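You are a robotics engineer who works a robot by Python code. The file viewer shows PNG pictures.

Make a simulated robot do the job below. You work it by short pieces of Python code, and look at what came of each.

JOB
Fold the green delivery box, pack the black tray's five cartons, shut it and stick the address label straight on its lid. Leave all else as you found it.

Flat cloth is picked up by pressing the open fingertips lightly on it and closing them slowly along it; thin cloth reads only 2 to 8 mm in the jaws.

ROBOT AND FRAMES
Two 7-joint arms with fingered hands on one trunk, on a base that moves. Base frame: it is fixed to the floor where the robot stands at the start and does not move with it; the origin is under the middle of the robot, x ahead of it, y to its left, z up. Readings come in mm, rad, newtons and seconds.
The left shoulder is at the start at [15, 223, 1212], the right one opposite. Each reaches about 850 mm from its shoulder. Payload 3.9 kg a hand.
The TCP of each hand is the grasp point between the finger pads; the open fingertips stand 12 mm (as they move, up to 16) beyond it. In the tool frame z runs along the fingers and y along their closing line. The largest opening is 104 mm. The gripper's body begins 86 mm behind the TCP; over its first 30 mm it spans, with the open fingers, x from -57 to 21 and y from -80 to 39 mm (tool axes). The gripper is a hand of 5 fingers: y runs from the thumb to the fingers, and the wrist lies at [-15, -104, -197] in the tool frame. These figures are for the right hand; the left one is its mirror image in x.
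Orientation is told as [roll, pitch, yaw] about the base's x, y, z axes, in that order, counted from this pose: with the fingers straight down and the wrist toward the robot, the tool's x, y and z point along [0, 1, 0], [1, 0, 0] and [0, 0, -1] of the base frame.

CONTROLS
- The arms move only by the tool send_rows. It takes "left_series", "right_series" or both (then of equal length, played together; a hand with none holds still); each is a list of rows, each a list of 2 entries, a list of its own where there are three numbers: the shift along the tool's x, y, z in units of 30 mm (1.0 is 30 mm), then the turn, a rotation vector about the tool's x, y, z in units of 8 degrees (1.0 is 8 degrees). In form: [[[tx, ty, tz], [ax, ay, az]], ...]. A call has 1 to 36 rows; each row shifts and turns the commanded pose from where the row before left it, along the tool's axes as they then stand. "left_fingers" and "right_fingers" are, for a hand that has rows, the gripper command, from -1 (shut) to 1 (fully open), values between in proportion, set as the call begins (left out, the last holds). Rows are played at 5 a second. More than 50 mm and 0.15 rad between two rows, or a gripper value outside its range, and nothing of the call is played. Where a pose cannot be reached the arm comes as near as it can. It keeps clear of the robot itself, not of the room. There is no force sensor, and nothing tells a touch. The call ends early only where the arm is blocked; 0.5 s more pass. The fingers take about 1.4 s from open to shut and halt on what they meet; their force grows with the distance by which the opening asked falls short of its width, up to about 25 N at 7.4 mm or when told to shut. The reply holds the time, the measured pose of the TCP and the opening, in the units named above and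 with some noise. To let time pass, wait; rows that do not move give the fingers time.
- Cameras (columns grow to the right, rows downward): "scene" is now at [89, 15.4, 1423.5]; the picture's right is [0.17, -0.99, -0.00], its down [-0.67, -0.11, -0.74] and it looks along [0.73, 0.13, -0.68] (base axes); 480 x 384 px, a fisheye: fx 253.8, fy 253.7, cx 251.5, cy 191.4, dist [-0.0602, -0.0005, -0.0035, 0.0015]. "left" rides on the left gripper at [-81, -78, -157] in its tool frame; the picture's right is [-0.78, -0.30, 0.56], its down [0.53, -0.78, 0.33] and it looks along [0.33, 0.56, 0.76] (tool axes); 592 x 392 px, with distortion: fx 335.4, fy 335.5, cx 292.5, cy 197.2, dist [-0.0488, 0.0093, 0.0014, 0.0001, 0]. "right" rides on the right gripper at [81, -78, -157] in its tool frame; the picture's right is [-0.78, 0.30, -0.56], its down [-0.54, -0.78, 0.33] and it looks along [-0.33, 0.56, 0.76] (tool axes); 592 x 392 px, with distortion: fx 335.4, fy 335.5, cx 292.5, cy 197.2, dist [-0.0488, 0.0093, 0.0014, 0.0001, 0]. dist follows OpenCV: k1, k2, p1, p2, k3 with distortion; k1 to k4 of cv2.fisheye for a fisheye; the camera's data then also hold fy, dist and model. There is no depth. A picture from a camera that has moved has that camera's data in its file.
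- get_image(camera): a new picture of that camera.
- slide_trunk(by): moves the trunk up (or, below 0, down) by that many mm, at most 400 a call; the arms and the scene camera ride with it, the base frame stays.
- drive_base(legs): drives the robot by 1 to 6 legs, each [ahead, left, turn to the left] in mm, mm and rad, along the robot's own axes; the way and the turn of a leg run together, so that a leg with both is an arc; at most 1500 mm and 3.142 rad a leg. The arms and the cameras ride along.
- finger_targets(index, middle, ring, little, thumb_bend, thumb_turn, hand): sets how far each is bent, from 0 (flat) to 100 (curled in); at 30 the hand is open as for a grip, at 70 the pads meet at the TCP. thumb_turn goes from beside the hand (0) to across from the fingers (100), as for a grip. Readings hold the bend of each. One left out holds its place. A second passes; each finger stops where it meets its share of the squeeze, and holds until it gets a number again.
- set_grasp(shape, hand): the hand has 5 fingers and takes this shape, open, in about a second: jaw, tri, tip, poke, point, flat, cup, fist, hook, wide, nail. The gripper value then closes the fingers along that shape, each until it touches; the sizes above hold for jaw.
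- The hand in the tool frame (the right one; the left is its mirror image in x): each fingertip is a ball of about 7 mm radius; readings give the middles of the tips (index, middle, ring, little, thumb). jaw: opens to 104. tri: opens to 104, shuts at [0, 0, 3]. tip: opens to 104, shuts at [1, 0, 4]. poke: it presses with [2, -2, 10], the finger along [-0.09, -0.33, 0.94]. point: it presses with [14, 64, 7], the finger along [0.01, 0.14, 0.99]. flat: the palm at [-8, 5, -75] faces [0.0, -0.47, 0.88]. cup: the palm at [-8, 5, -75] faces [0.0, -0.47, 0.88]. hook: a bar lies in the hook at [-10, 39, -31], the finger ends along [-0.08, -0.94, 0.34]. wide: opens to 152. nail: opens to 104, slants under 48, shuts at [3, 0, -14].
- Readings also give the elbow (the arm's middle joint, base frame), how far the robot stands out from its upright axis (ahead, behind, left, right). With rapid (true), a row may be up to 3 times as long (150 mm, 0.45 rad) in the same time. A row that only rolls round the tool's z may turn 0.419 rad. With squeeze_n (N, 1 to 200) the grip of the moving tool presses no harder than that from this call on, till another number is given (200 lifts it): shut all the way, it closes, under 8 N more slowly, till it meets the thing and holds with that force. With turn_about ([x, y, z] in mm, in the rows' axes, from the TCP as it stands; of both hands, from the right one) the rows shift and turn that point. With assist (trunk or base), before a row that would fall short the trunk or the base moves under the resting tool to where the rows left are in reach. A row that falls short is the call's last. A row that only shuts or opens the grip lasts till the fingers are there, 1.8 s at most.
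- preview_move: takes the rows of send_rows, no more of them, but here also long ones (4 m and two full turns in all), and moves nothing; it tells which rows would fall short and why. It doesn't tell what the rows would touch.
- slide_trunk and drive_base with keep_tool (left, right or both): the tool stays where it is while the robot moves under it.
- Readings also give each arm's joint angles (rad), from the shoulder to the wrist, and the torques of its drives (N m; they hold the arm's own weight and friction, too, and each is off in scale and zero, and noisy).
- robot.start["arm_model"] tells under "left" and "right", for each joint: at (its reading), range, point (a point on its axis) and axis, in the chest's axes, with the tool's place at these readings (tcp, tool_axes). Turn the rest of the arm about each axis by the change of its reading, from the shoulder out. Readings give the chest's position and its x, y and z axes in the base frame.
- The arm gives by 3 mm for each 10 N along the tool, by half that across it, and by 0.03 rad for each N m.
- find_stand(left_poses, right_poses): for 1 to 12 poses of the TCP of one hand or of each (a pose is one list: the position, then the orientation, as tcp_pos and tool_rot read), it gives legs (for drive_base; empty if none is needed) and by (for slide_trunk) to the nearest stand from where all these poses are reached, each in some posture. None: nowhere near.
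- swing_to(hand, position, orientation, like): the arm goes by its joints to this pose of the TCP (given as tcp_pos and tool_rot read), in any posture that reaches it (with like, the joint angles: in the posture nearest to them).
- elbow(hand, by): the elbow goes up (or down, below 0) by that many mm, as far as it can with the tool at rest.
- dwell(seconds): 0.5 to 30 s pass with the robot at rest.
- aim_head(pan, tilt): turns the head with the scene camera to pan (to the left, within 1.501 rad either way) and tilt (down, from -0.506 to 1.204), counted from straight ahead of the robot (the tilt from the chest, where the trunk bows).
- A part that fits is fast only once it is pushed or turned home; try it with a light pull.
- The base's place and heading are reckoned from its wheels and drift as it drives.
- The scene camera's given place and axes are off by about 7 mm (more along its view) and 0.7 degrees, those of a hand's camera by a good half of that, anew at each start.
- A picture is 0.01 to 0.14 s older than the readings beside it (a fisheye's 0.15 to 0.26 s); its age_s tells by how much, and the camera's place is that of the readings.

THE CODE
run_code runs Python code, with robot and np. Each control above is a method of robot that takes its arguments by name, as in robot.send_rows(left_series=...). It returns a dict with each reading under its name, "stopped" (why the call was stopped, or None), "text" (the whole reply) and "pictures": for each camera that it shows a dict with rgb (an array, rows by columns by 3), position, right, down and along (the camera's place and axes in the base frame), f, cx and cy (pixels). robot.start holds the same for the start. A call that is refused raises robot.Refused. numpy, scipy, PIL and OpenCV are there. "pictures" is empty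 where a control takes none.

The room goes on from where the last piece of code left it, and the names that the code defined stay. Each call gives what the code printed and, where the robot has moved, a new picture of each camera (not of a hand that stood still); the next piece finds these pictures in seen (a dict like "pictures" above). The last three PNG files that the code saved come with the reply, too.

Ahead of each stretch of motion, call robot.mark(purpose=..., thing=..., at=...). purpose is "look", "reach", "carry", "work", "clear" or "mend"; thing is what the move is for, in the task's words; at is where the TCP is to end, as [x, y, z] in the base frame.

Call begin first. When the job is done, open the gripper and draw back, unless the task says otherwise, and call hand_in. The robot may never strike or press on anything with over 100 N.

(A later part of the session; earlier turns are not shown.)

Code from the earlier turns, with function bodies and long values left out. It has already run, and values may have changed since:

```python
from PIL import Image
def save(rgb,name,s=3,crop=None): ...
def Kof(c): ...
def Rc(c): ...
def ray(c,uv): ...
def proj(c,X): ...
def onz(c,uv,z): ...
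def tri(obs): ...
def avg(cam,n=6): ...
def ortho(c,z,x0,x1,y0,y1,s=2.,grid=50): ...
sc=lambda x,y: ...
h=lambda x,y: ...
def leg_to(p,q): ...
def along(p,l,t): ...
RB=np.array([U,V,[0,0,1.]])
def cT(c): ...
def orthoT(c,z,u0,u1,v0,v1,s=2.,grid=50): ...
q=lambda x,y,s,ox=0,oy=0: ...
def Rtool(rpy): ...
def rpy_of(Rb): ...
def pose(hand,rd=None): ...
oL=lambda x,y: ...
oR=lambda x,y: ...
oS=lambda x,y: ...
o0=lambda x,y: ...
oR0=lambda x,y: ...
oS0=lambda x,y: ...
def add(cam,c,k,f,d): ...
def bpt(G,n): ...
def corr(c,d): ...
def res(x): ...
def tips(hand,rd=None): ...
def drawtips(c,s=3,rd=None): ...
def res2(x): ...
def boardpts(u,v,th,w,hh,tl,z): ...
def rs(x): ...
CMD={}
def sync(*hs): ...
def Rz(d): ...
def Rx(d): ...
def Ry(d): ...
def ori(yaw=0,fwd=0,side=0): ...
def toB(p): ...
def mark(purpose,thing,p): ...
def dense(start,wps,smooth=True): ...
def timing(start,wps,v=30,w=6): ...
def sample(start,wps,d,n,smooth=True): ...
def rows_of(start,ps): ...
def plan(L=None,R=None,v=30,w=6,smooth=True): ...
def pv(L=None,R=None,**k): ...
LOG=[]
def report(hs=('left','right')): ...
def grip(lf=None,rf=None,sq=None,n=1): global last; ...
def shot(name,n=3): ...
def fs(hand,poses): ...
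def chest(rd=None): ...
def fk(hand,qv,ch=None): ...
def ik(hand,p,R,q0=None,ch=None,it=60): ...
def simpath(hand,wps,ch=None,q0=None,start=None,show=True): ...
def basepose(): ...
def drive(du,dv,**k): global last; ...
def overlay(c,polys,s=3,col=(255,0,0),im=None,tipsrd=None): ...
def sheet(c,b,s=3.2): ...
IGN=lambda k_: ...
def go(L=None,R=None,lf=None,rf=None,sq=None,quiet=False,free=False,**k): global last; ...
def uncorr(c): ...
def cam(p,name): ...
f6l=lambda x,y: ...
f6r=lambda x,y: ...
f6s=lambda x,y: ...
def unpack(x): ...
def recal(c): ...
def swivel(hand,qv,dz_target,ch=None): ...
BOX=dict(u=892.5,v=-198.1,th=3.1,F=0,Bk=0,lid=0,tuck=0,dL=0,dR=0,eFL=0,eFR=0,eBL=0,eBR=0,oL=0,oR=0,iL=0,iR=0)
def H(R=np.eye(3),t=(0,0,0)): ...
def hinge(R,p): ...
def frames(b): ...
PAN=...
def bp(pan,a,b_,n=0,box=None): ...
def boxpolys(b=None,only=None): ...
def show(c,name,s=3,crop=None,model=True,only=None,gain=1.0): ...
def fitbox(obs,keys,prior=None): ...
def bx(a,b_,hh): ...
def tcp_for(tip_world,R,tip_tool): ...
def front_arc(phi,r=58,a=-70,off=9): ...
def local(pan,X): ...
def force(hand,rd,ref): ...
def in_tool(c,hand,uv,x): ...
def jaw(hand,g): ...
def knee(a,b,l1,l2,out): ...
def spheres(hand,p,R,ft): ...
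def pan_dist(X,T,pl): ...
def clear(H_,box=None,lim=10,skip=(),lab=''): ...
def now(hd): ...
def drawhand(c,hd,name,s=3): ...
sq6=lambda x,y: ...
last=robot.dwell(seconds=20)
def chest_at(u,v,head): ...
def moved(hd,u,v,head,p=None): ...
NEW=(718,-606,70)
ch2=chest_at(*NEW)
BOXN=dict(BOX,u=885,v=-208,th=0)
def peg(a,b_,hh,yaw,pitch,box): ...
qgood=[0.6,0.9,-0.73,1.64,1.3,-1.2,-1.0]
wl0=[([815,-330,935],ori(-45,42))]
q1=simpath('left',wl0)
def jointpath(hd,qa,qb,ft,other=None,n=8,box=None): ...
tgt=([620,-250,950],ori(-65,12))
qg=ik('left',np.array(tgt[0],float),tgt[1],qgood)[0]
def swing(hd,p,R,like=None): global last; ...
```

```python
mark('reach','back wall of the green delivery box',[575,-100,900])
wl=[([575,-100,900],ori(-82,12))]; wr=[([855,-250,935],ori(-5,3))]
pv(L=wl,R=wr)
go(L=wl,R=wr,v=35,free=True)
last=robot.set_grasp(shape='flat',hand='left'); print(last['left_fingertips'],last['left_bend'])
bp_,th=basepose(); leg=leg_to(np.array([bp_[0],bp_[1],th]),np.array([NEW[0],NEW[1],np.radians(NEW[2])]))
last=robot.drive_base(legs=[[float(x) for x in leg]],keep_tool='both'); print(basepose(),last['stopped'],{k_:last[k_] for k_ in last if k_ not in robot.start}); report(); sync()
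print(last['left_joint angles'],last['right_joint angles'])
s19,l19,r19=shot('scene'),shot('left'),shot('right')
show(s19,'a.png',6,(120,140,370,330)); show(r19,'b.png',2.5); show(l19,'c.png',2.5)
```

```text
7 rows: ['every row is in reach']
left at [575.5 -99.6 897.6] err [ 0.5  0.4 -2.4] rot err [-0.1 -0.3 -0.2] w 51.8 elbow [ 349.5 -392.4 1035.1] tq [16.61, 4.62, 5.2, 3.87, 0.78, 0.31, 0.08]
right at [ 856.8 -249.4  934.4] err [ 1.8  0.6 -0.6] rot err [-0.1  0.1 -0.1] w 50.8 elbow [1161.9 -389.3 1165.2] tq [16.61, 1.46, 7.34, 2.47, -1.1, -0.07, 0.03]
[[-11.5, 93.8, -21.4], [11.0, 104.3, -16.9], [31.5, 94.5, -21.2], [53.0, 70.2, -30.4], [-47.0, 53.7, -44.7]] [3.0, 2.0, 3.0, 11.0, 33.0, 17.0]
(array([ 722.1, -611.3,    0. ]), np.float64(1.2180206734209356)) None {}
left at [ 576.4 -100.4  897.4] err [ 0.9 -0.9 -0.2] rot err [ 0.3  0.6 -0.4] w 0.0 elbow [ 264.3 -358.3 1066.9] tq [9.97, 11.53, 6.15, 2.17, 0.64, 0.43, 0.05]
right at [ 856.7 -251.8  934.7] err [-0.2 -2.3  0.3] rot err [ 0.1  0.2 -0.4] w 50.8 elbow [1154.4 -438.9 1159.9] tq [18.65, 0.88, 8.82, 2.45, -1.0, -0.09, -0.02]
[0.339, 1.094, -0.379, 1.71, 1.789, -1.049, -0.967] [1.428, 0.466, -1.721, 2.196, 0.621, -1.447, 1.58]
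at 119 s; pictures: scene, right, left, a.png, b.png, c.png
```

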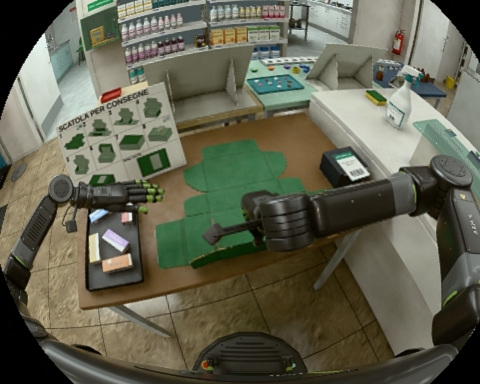

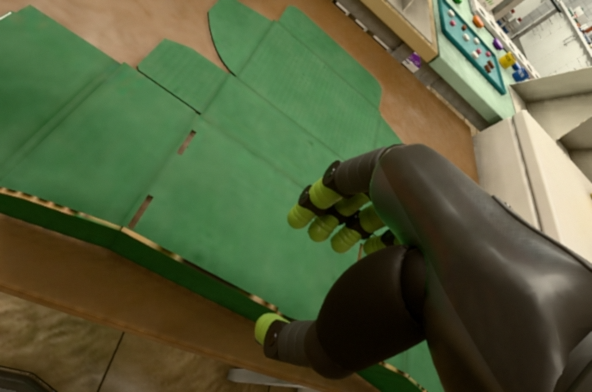

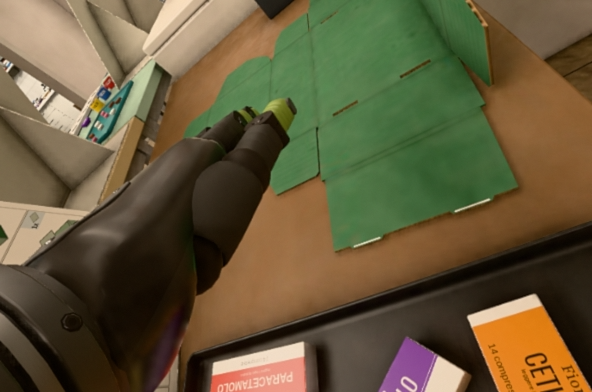

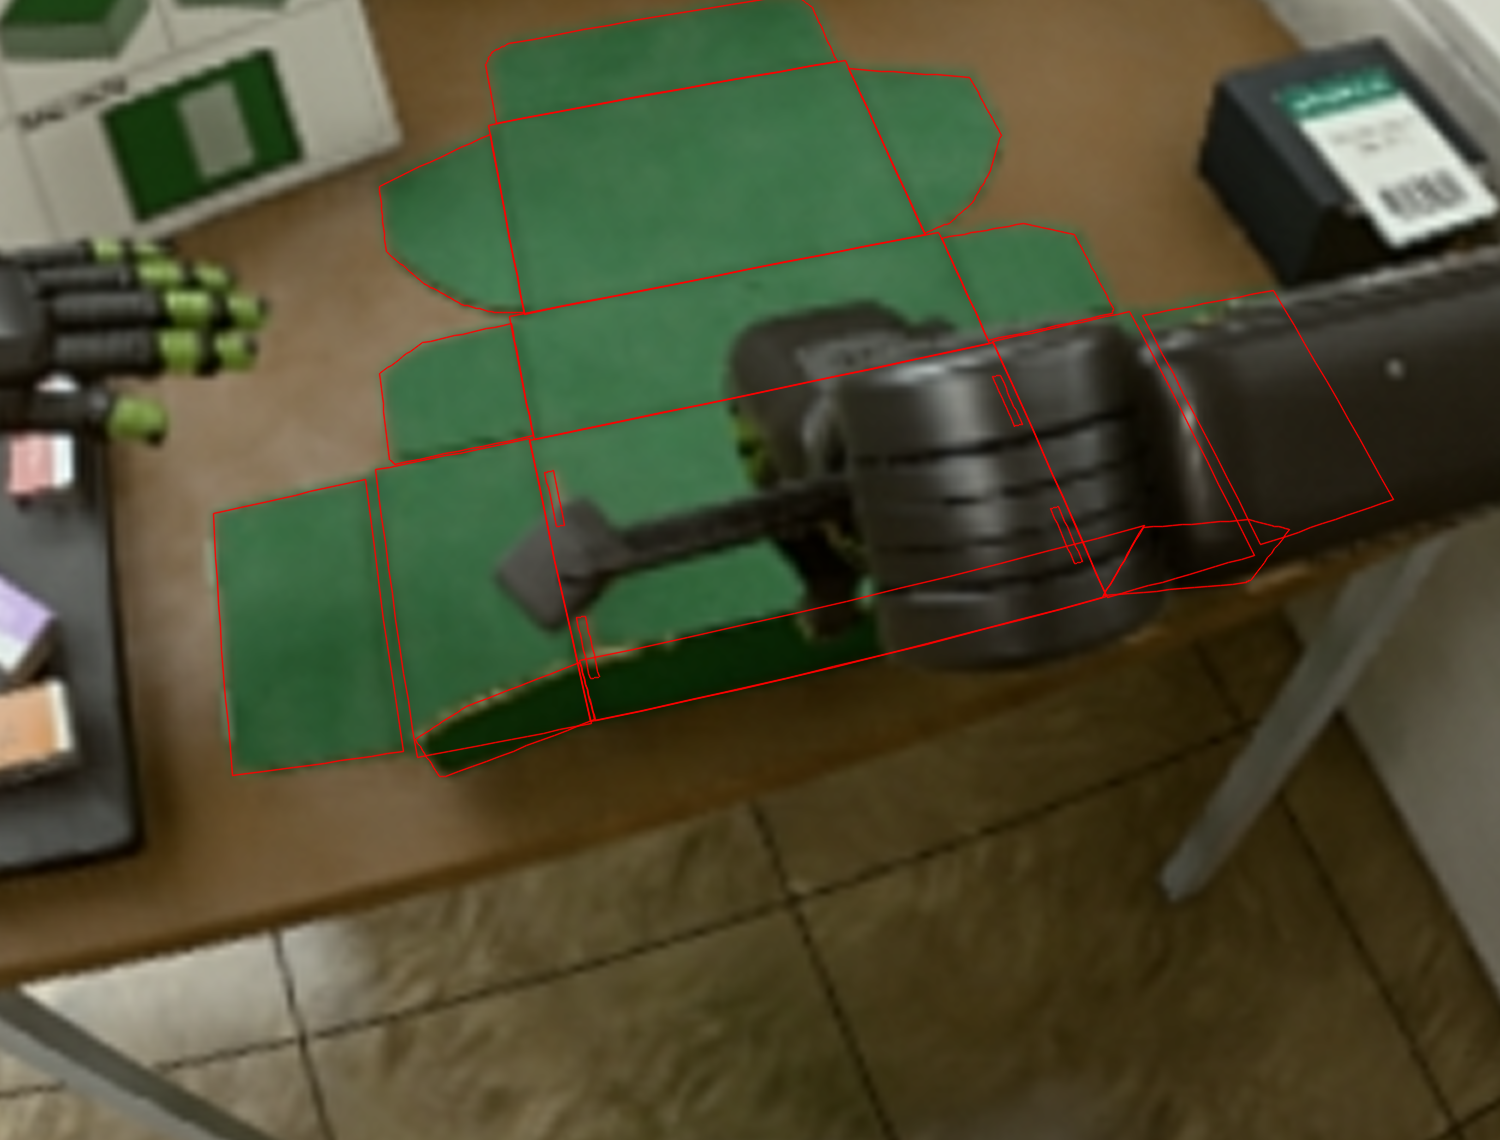

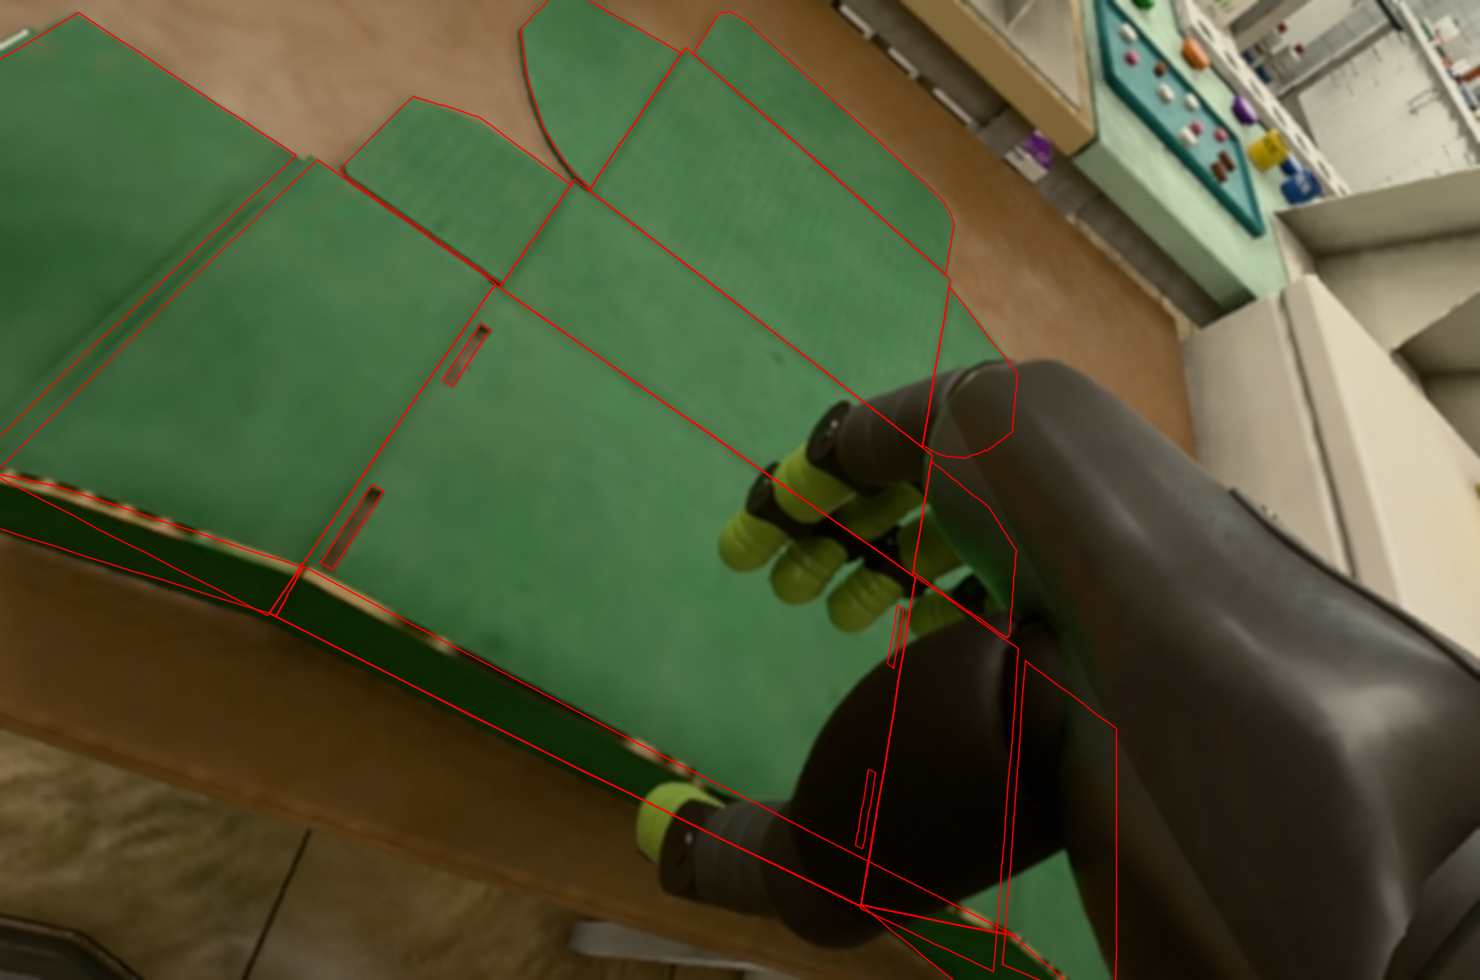

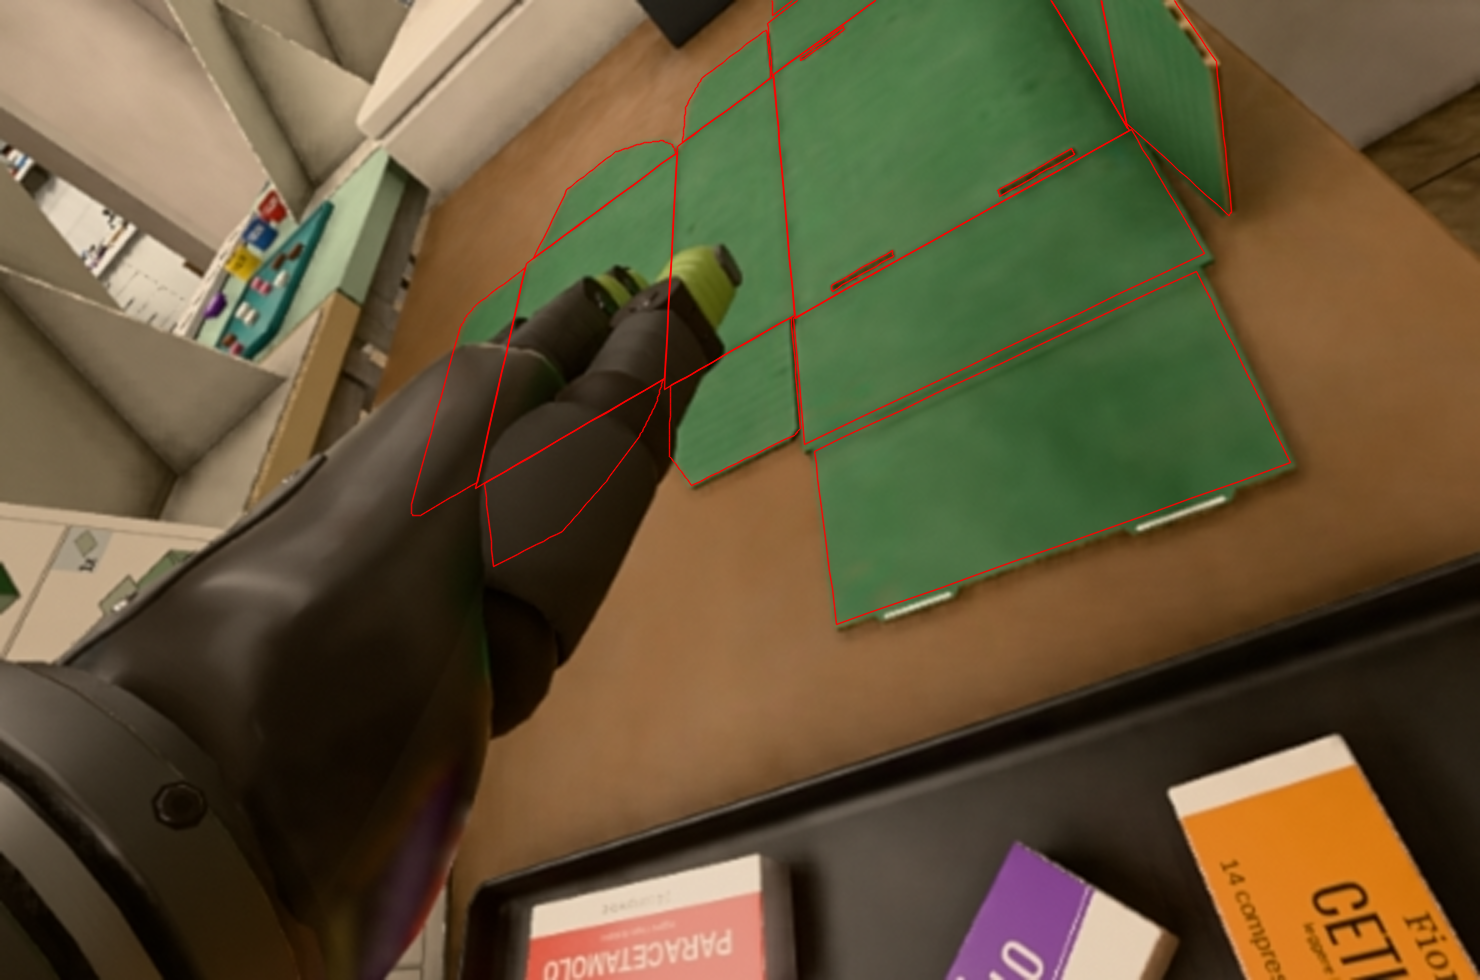

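```python
last=robot.finger_targets(hand='left',thumb_bend=100,thumb_turn=50,index=0); print(last['left_fingertips'],last['left_bend'])
s20,l20=shot('scene'),shot('left',1); drawhand(s20,'left','a.png',6)
im=np.array(Image.open('a.png')); Image.fromarray(im[900:1500,300:1200]).save('a.png')
```

```text
[[-10.8, 97.3, -25.7], [11.1, 106.2, -19.3], [32.3, 98.2, -24.3], [54.0, 74.5, -36.2], [-38.7, 40.5, -48.0]] [0.0, 0.0, 0.0, 0.0, 98.0, 6.0]
at 121 s; pictures: scene, left, a.png
```

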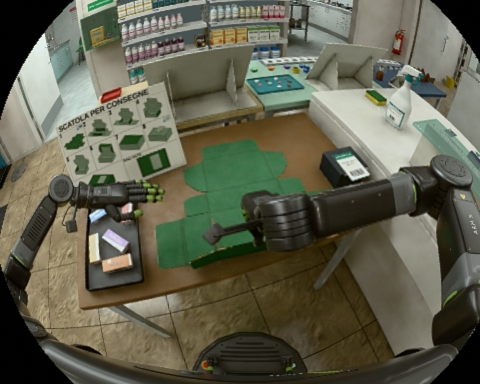

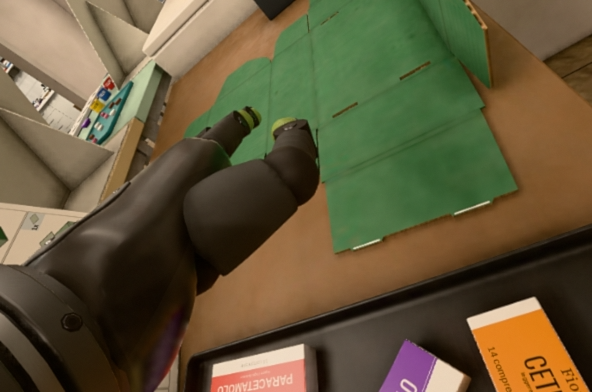

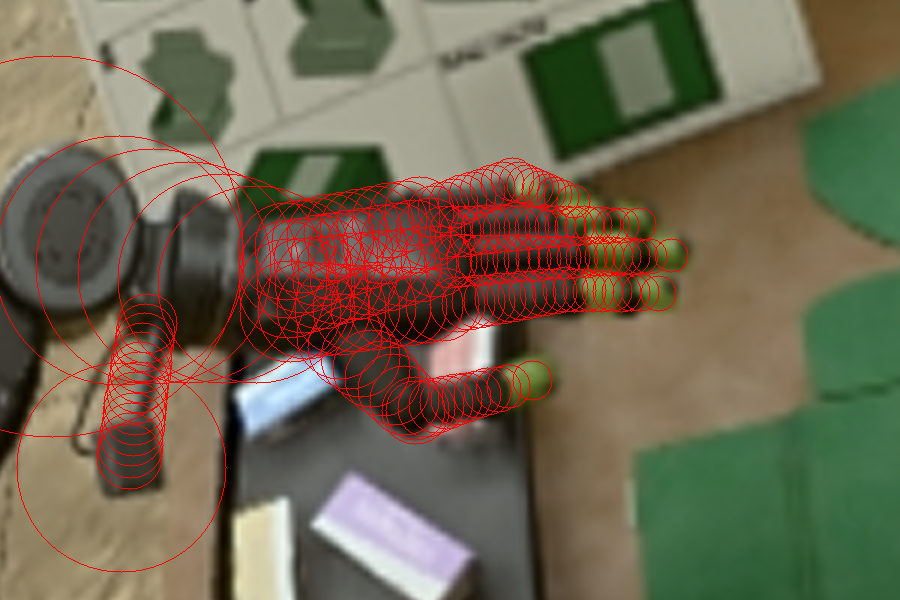

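```python
print(last['text'][-400:])
x=robot.get_image(camera='left'); print([k for k in x]); print(x['text'][:900])
def refresh():
    global last
    x=robot.get_image(camera='scene')
    if 'left_tcp_pos' in x: last=x
```

```text
.58]
right_joint torques: [19.04, -0.05, 8.53, 1.82, -0.96, -0.08, 0.0]
right_elbow: [1231.5, -93.0, 1159.9]
trunk travel left (down, up): [-325.0, 67.0]
robot x, y, heading: [866.0, -381.0, 1.506]
stands out: [519.0, 352.0, 586.0, 415.0]
chest position: [858.1, -404.9, 1210.0]
chest axes: [[0.062, 0.9979, -0.0183], [-0.9981, 0.062, -0.0014], [-0.0003, 0.0183, 0.9998]]
head pan, tilt: [0.0, 0.848]
['stopped', 'text', 'taken', 'pictures']
taken
at 121 s; pictures: none, as the robot has not moved
```

```python
last=robot.dwell(seconds=0.5); print(last['left_fingertips'],last['left_bend'])
s20=shot('scene'); save(s20['rgb'],'a.png',8,(60,160,190,240))
```

```text
[[-10.8, 97.3, -25.7], [11.1, 106.2, -19.3], [32.3, 98.2, -24.3], [54.0, 74.5, -36.2], [-37.7, 40.7, -49.6]] [0.0, 0.0, 0.0, 0.0, 96.0, 6.0]
at 121 s; pictures: scene, a.png
```

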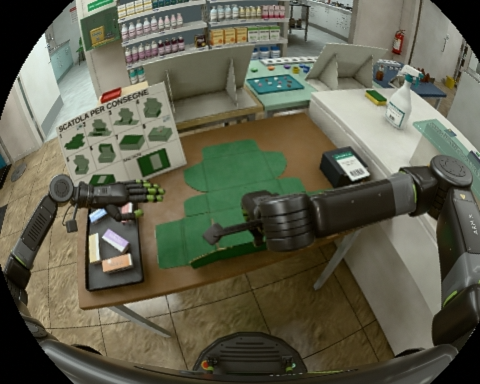

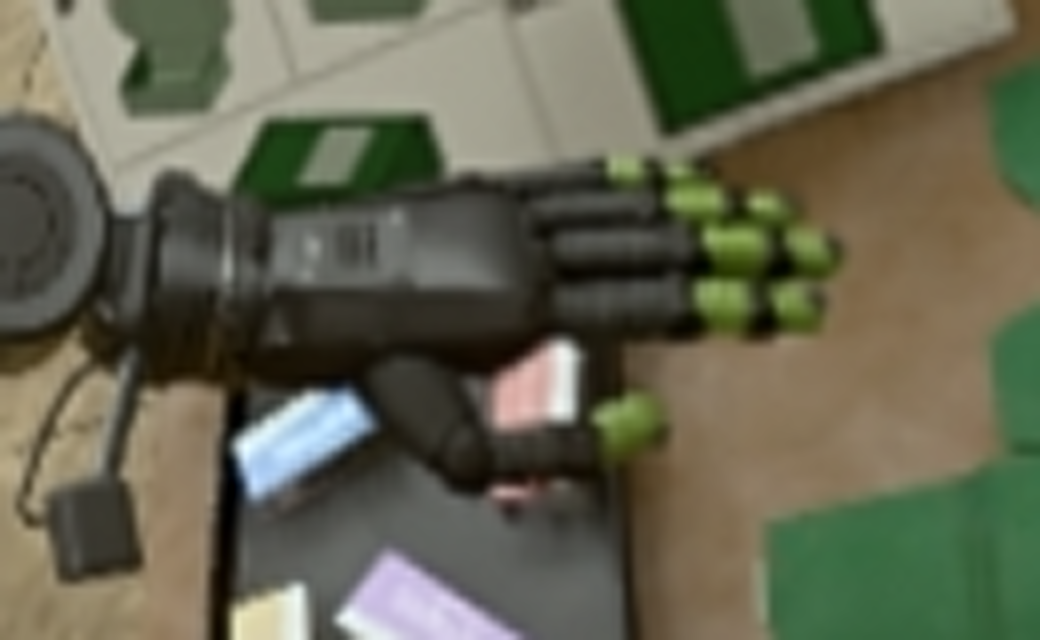

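```python
last=robot.finger_targets(hand='left',thumb_turn=100); print(last['left_fingertips'],last['left_bend'],[ (k,last[k]) for k in last if k not in robot.start])
s20=shot('scene'); save(s20['rgb'],'a.png',8,(60,160,190,240))
```

```text
[[-10.8, 97.3, -25.7], [11.1, 106.2, -19.3], [32.3, 98.2, -24.3], [54.0, 74.5, -36.2], [-39.8, 40.4, -47.0]] [0.0, 0.0, 0.0, 0.0, 99.0, 6.0] []
at 122 s; pictures: scene, a.png
```

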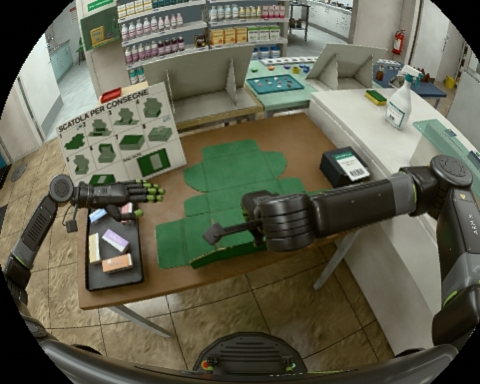

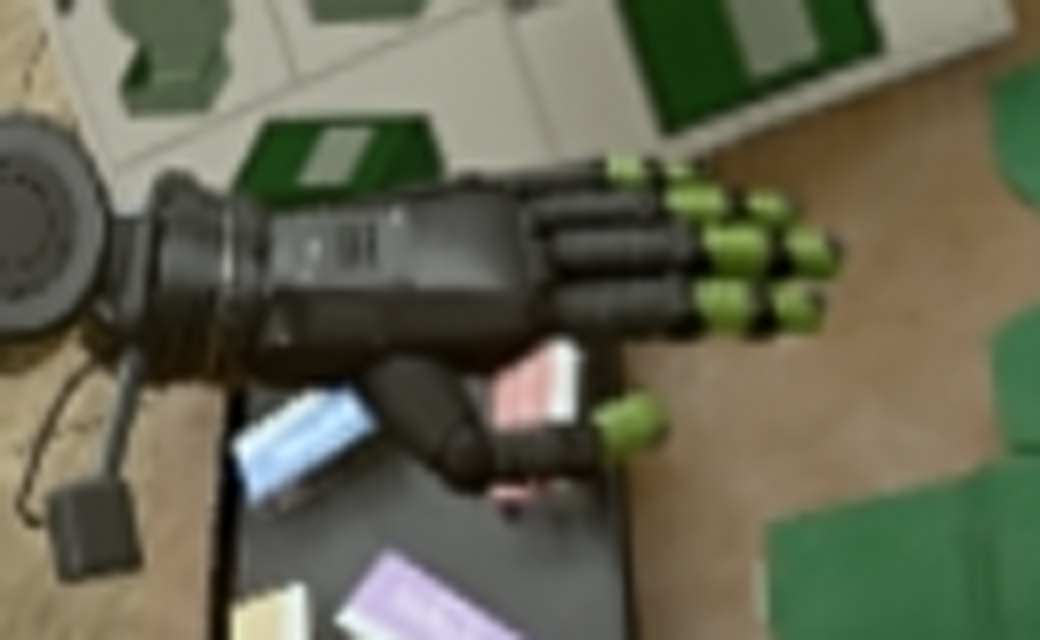

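```python
last=robot.finger_targets(hand='left',thumb_bend=65,thumb_turn=100); print(last['left_fingertips'],last['left_bend'],last['left_shape'])
s20=shot('scene'); save(s20['rgb'],'a.png',8,(60,160,190,240))
```

```text
[[-10.8, 97.3, -25.7], [11.1, 106.2, -19.3], [32.3, 98.2, -24.3], [54.0, 74.5, -36.2], [-76.5, -8.6, -26.6]] [0.0, 0.0, 0.0, 0.0, 66.0, 30.0] fingers
at 124 s; pictures: scene, left, a.png
```

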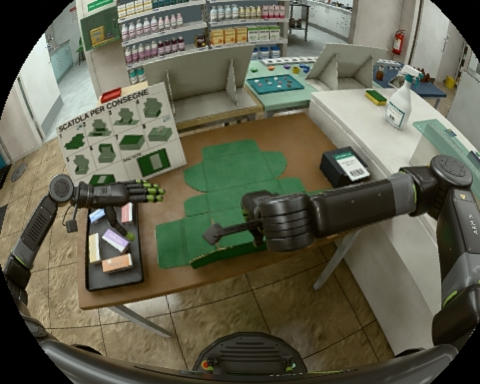

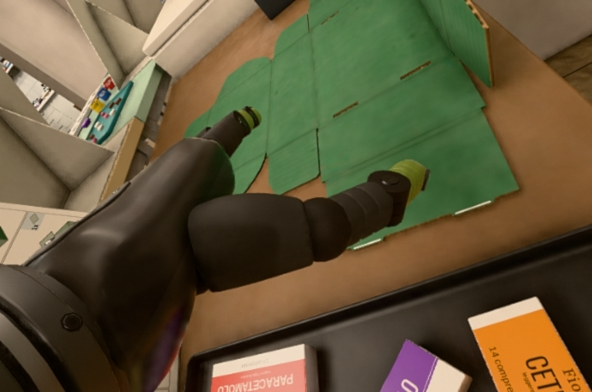

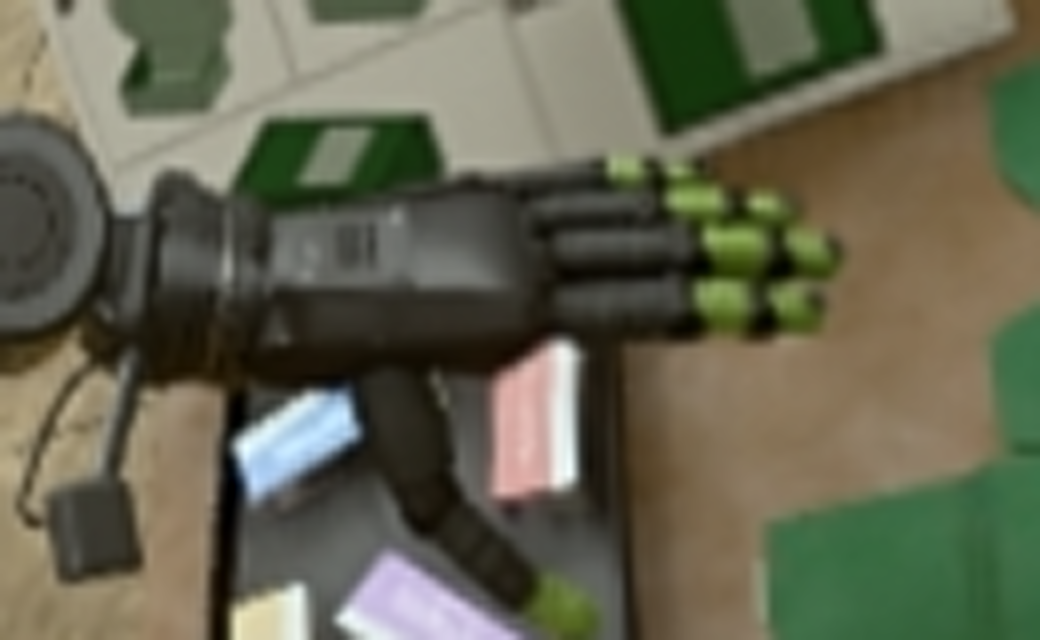

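```python
last=robot.dwell(seconds=1.0); print(last['left_fingertips'],last['left_bend'],last['left_shape'])
```

```text
[[-10.8, 97.3, -25.7], [11.1, 106.2, -19.3], [32.3, 98.2, -24.3], [54.0, 74.5, -36.2], [-67.8, -11.3, -19.0]] [0.0, 0.0, 0.0, 0.0, 38.0, 28.0] fingers
at 125 s; pictures: scene
```

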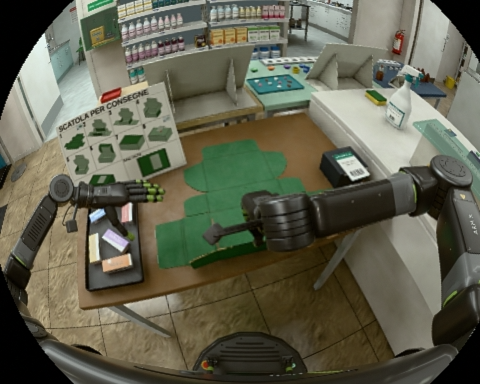

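```python
last=robot.set_grasp(shape='jaw',hand='left'); print(last['left_fingertips'],last['left_bend'],last['left_shape'])
last=robot.finger_targets(hand='left',index=0,middle=0,ring=0,little=0,thumb_bend=100); print(last['left_fingertips'],last['left_bend'],last['left_shape'])
s20,l20,r20=shot('scene'),shot('left',1),shot('right',1); save(s20['rgb'],'a.png',8,(60,160,190,240))
```

```text
[[-5.9, 60.5, 2.6], [11.0, 61.5, 4.8], [28.6, 67.9, -3.1], [46.0, 61.1, -22.3], [-3.7, -58.9, 1.9]] [29.0, 29.0, 24.0, 25.0, 34.0, 94.0] jaw
[[-10.9, 86.1, -14.3], [11.2, 97.2, -13.1], [33.5, 97.9, -24.4], [52.9, 76.1, -36.9], [-12.4, 32.7, -27.3]] [10.0, 7.0, 0.0, 0.0, 100.0, 68.0] fingers
at 127 s; pictures: scene, left, a.png
```

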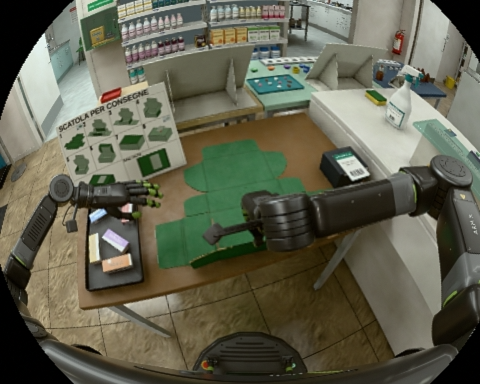

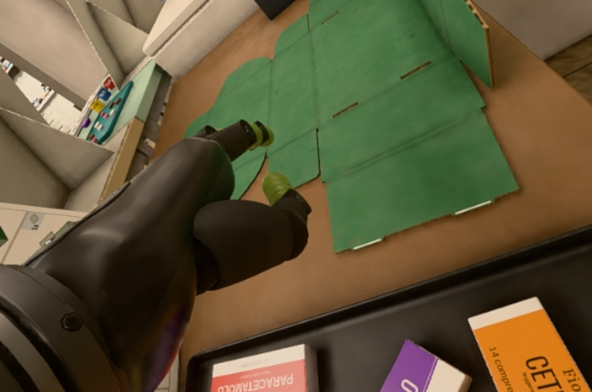

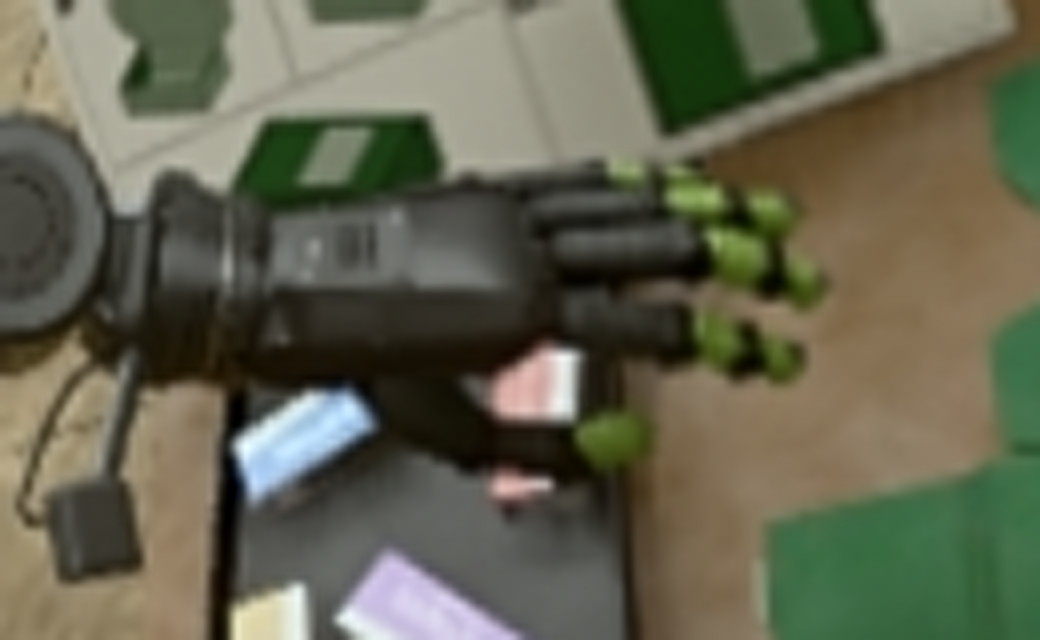

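```python
for S,s in(('L',-1),('R',1)):
    e=[(115.3,78),(184,78),(186.5,81),(186.5,136.5),(162,150.5),(115.3,151.5)]
    PAN['eB'+S]=[(s*a,b_) for a,b_ in e]; PAN['eF'+S]=[(s*a,-b_) for a,b_ in e]
    PAN['i'+S]=[(s*198,-73),(s*278,-70.5),(s*278,70.5),(s*198,73)]; PAN['o'+S]=[(s*116.5,-77.4),(s*194,-77.4),(s*194,77.4),(s*116.5,77.4)]
Rp=ori(BOX['th'],7); pF=bp('F',-35,-127,-.8)
mark('reach','front wall of the green delivery box',pF)
go(R=[(pF+[0,-3,30],Rp),(pF,Rp,15)],v=25,free=True)
grip(rf=-1,sq=200); print(last['right_fingertips'])
print(last['left_fingertips'],last['left_bend'])
```

```text
right at [ 849.2 -261.4  872.2] err [ 1.9 -2.4 -0.2] rot err [-0.   0.1  0.1] w 50.8 elbow [1150.3 -443.2 1115.1] tq [18.05, -0.02, 8.27, 2.81, -1.0, -0.17, -0.02]
right at [ 849.9 -260.5  871.9] err [ 0.7  0.8 -0.3] rot err [0. 0. 0.] w 0.2 elbow [1150.3 -443.2 1115.1] tq [17.64, -0.62, 8.03, 2.76, -1.09, -0.08, 0.08]
[[6.2, 2.9, 3.8], [-11.6, 4.6, 2.5], [-28.1, 2.6, -0.4], [-42.7, 2.4, -12.0], [1.8, -8.7, 3.5]]
[[-12.4, 96.5, -26.0], [11.1, 105.1, -19.2], [33.5, 97.9, -24.4], [52.9, 76.1, -36.9], [-4.7, 26.3, -15.8]] [0.0, 0.0, 0.0, 0.0, 100.0, 82.0]
at 132 s; pictures: scene, right, left
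```

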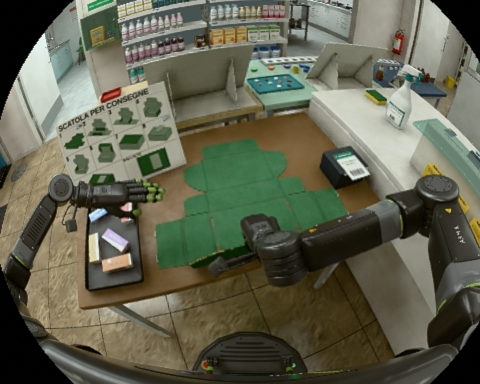

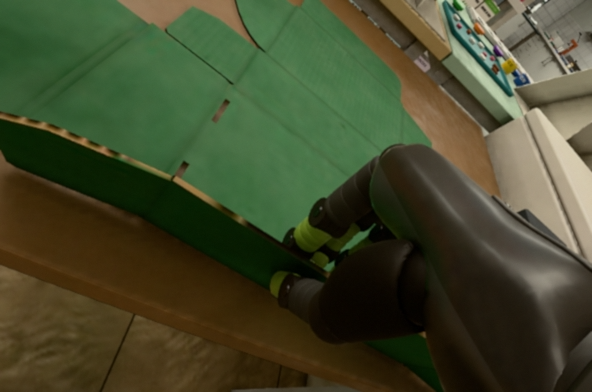

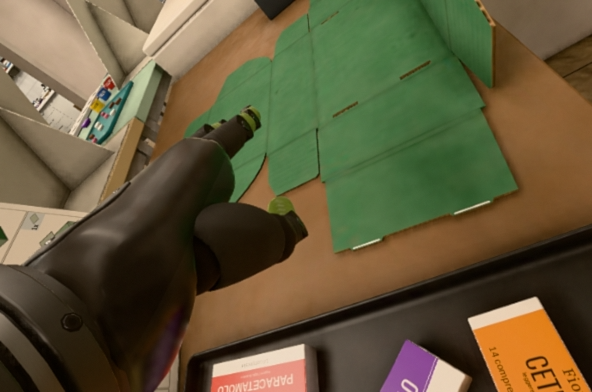

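```python
last=robot.set_grasp(shape='flat',hand='left'); print(last['left_fingertips'])
FLAT=np.array([[-11.5,96,-24],[11,105,-18.5],[32,97,-23],[53,73,-34],[-47,53.7,-44.7]])
BOXN=dict(BOX,u=885,v=-213,th=0)
def pegT(X,yaw,pitch,i=4,box=None): R_=ori(yaw+(box or BOXN)['th'],pitch); return (tcp_for(X,R_,FLAT[i]),R_)
def bxN(a,b_,hh): return bp('base',a,b_,hh,BOXN)
def onBk(phi,r_,a,off=9,box=None): return bp('Bk',a,76+r_,-off,dict(box or BOXN,Bk=phi))
hold=(bxN(5,-27,11.5),ori(10),jaw('right',-1))
w_in=[pegT(bxN(-200,218,11),-78,16,0),pegT(bxN(-98,222,11),-80,16,0)]
seq=[(25,108,-125,-86,18),(42,95,-108,-94,20),(58,74,-101,-100,20),(75,66,-100,-102,20),(95,63,-100,-102,20),(115,61,-100,-100,22),(130,59,-100,-98,24),(140,58,-100,-96,25)]
w_bk=[pegT(onBk(p,r_,a),y,pt) for p,r_,a,y,pt in seq]
for w_ in w_in: clear({'left':(*w_,FLAT)},BOXN,lab='in',lim=12)
for s_,w_ in zip(seq,w_bk): clear({'left':(*w_,FLAT),'right':hold},dict(BOXN,Bk=s_[0],lid=-max(0,s_[0]-120)*1.8),lab=s_[0],skip=('base',),lim=12)
simpath('left',w_in+w_bk)
```

```text
[[-12.1, 97.0, -24.8], [11.1, 105.1, -19.2], [33.5, 97.9, -24.4], [55.3, 75.9, -37.9], [-43.3, 52.6, -43.3]]
in l.Mtip-table 3; l.Tp-tray -2
in l.Mtip-lid 1; l.Rtip-dL 4; l.Mtip-table 3
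25 l.Id-lid 6; l.palm-dL -11; r.Itip-table 2
42 l.Ttip-Bk 10; l.Ttip-lid -0; l.Ttip-dL -0; (palm 1); r.Itip-table 2
58 l.Ttip-Bk -0; l.Ttip-lid 1; l.Td-eBL 5; l.Ttip-dL 3; r.Itip-table 2
75 l.Ttip-Bk -0; l.Ttip-lid 7; l.Td-eBL 7; l.Td-dL 9; r.Itip-table 2
95 l.Ttip-Bk -0; l.Ttip-lid 10; l.Td-eBL 8; l.Ttip-dL 12; r.Itip-table 2
115 l.Ttip-Bk -0; l.Ttip-lid 11; l.Td-eBL 7; r.Itip-table 2
130 l.Ttip-Bk -0; l.Td-eBL 6; r.Lp-Bk 8; r.Rp-lid -5; r.Itip-table 2
140 l.Ttip-Bk -0; l.Td-eBL 5; r.Lp-Bk -2; r.palm-lid -10; r.Itip-table 2
left [598.8  -1.6 783.5] err 0/0 worst 0 elbow [ 370. -307. 1002.] wrist [444. -19. 944.] q [0.58, 0.71, -0.47, 1.01, 1.74, -1.08, -1.37]
left [700.6   5.4 783.5] err 0/0 worst 0 elbow [ 431. -282.  997.] wrist [546.  -7. 944.] q [0.71, 0.53, -0.58, 0.95, 1.63, -1.01, -1.28]
left [719.6   9.  800.4] err 0/0 worst 0 elbow [ 454. -267. 1008.] wrist [559.  13. 956.] q [0.79, 0.48, -0.58, 0.84, 1.67, -1.11, -1.39]
left [745.2 -11.  818.5] err 0/0 worst 0 elbow [ 466. -261. 1012.] wrist [581.  15. 968.] q [0.82, 0.45, -0.59, 0.84, 1.7, -1.21, -1.45]
left [757.5 -37.8 819.6] err 0/0 worst 0 elbow [ 466. -265. 1007.] wrist [597.   6. 969.] q [0.8, 0.45, -0.61, 0.91, 1.71, -1.26, -1.46]
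left [760.4 -57.9 823.1] err 0/0 worst 0 elbow [ 455. -273. 1000.] wrist [601.  -9. 973.] q [0.76, 0.47, -0.62, 1.01, 1.71, -1.26, -1.42]
left [760.4 -80.2 825.2] err 0/0 worst 0 elbow [ 437. -285.  992.] wrist [601. -31. 975.] q [0.7, 0.51, -0.62, 1.16, 1.7, -1.23, -1.34]
left [ 760.6 -102.6  819.5] err 0/0 worst 0 elbow [ 419. -305.  979.] wrist [595. -58. 963.] q [0.6, 0.55, -0.6, 1.28, 1.7, -1.16, -1.3]
left [ 761.  -117.2  810.3] err 0/0 worst 0 elbow [ 409. -321.  969.] wrist [589. -78. 948.] q [0.52, 0.56, -0.57, 1.34, 1.71, -1.09, -1.3]
left [ 760.3 -125.8  803. ] err 0/0 worst 0 elbow [ 402. -333.  962.] wrist [585. -92. 938.] q [0.47, 0.57, -0.56, 1.38, 1.71, -1.04, -1.3]
at 133 s; pictures: scene, left
```

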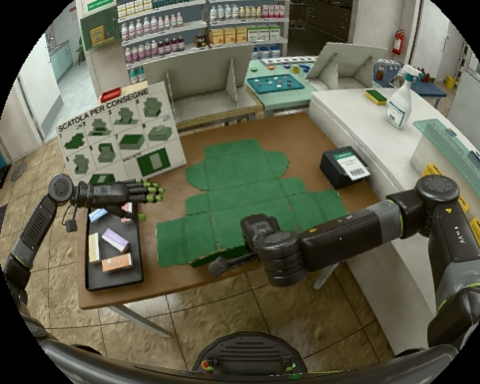

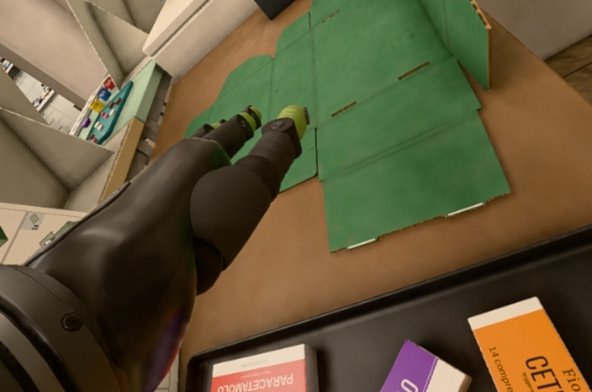

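```python
BOXN=dict(BOX,u=885,v=-210,th=0)
pN=bp('F',-35,-127,-.8,BOXN)
pre=pegT(bxN(-208,216,12),-78,14,0)
wl=[(pre[0]+[-5,-30,50],pre[1]),(*pre,20)]
wr=[(pN+[0,12,28],ori(-2,4,3)),(pN+[0,0,55],ori(0,0,7))]
pv(L=wl,R=wr,v=20)
mark('work','green delivery box',wr[-1][0])
go(L=wl,R=wr,v=20,w=3)
s21,l21,r21=shot('scene'),shot('left'),shot('right')
show(s21,'a.png',6,(100,130,370,310),model=False); show(r21,'b.png',2.5,model=False); show(l21,'c.png',2.5,model=False)
```

```text
9 rows: ['every row is in reach']
left at [588.4  -1.7 787. ] err [-0.8 -0.8 -0.5] rot err [-0.2 -0.1 -0.1] w 0.0 elbow [ 366.  -306.3 1005.8] tq [13.1, 10.08, 4.76, 3.64, 0.74, 0.24, 0.06]
right at [ 848.2 -291.4  924.9] err [-1.8  2.5 -2.5] rot err [-0.1  0.2 -0. ] w 0.2 elbow [1180.4 -464.6 1153.7] tq [17.89, 0.63, 8.42, 2.32, -0.78, 0.16, -0.07]
at 135 s; pictures: scene, right, left, a.png, b.png, c.png
```

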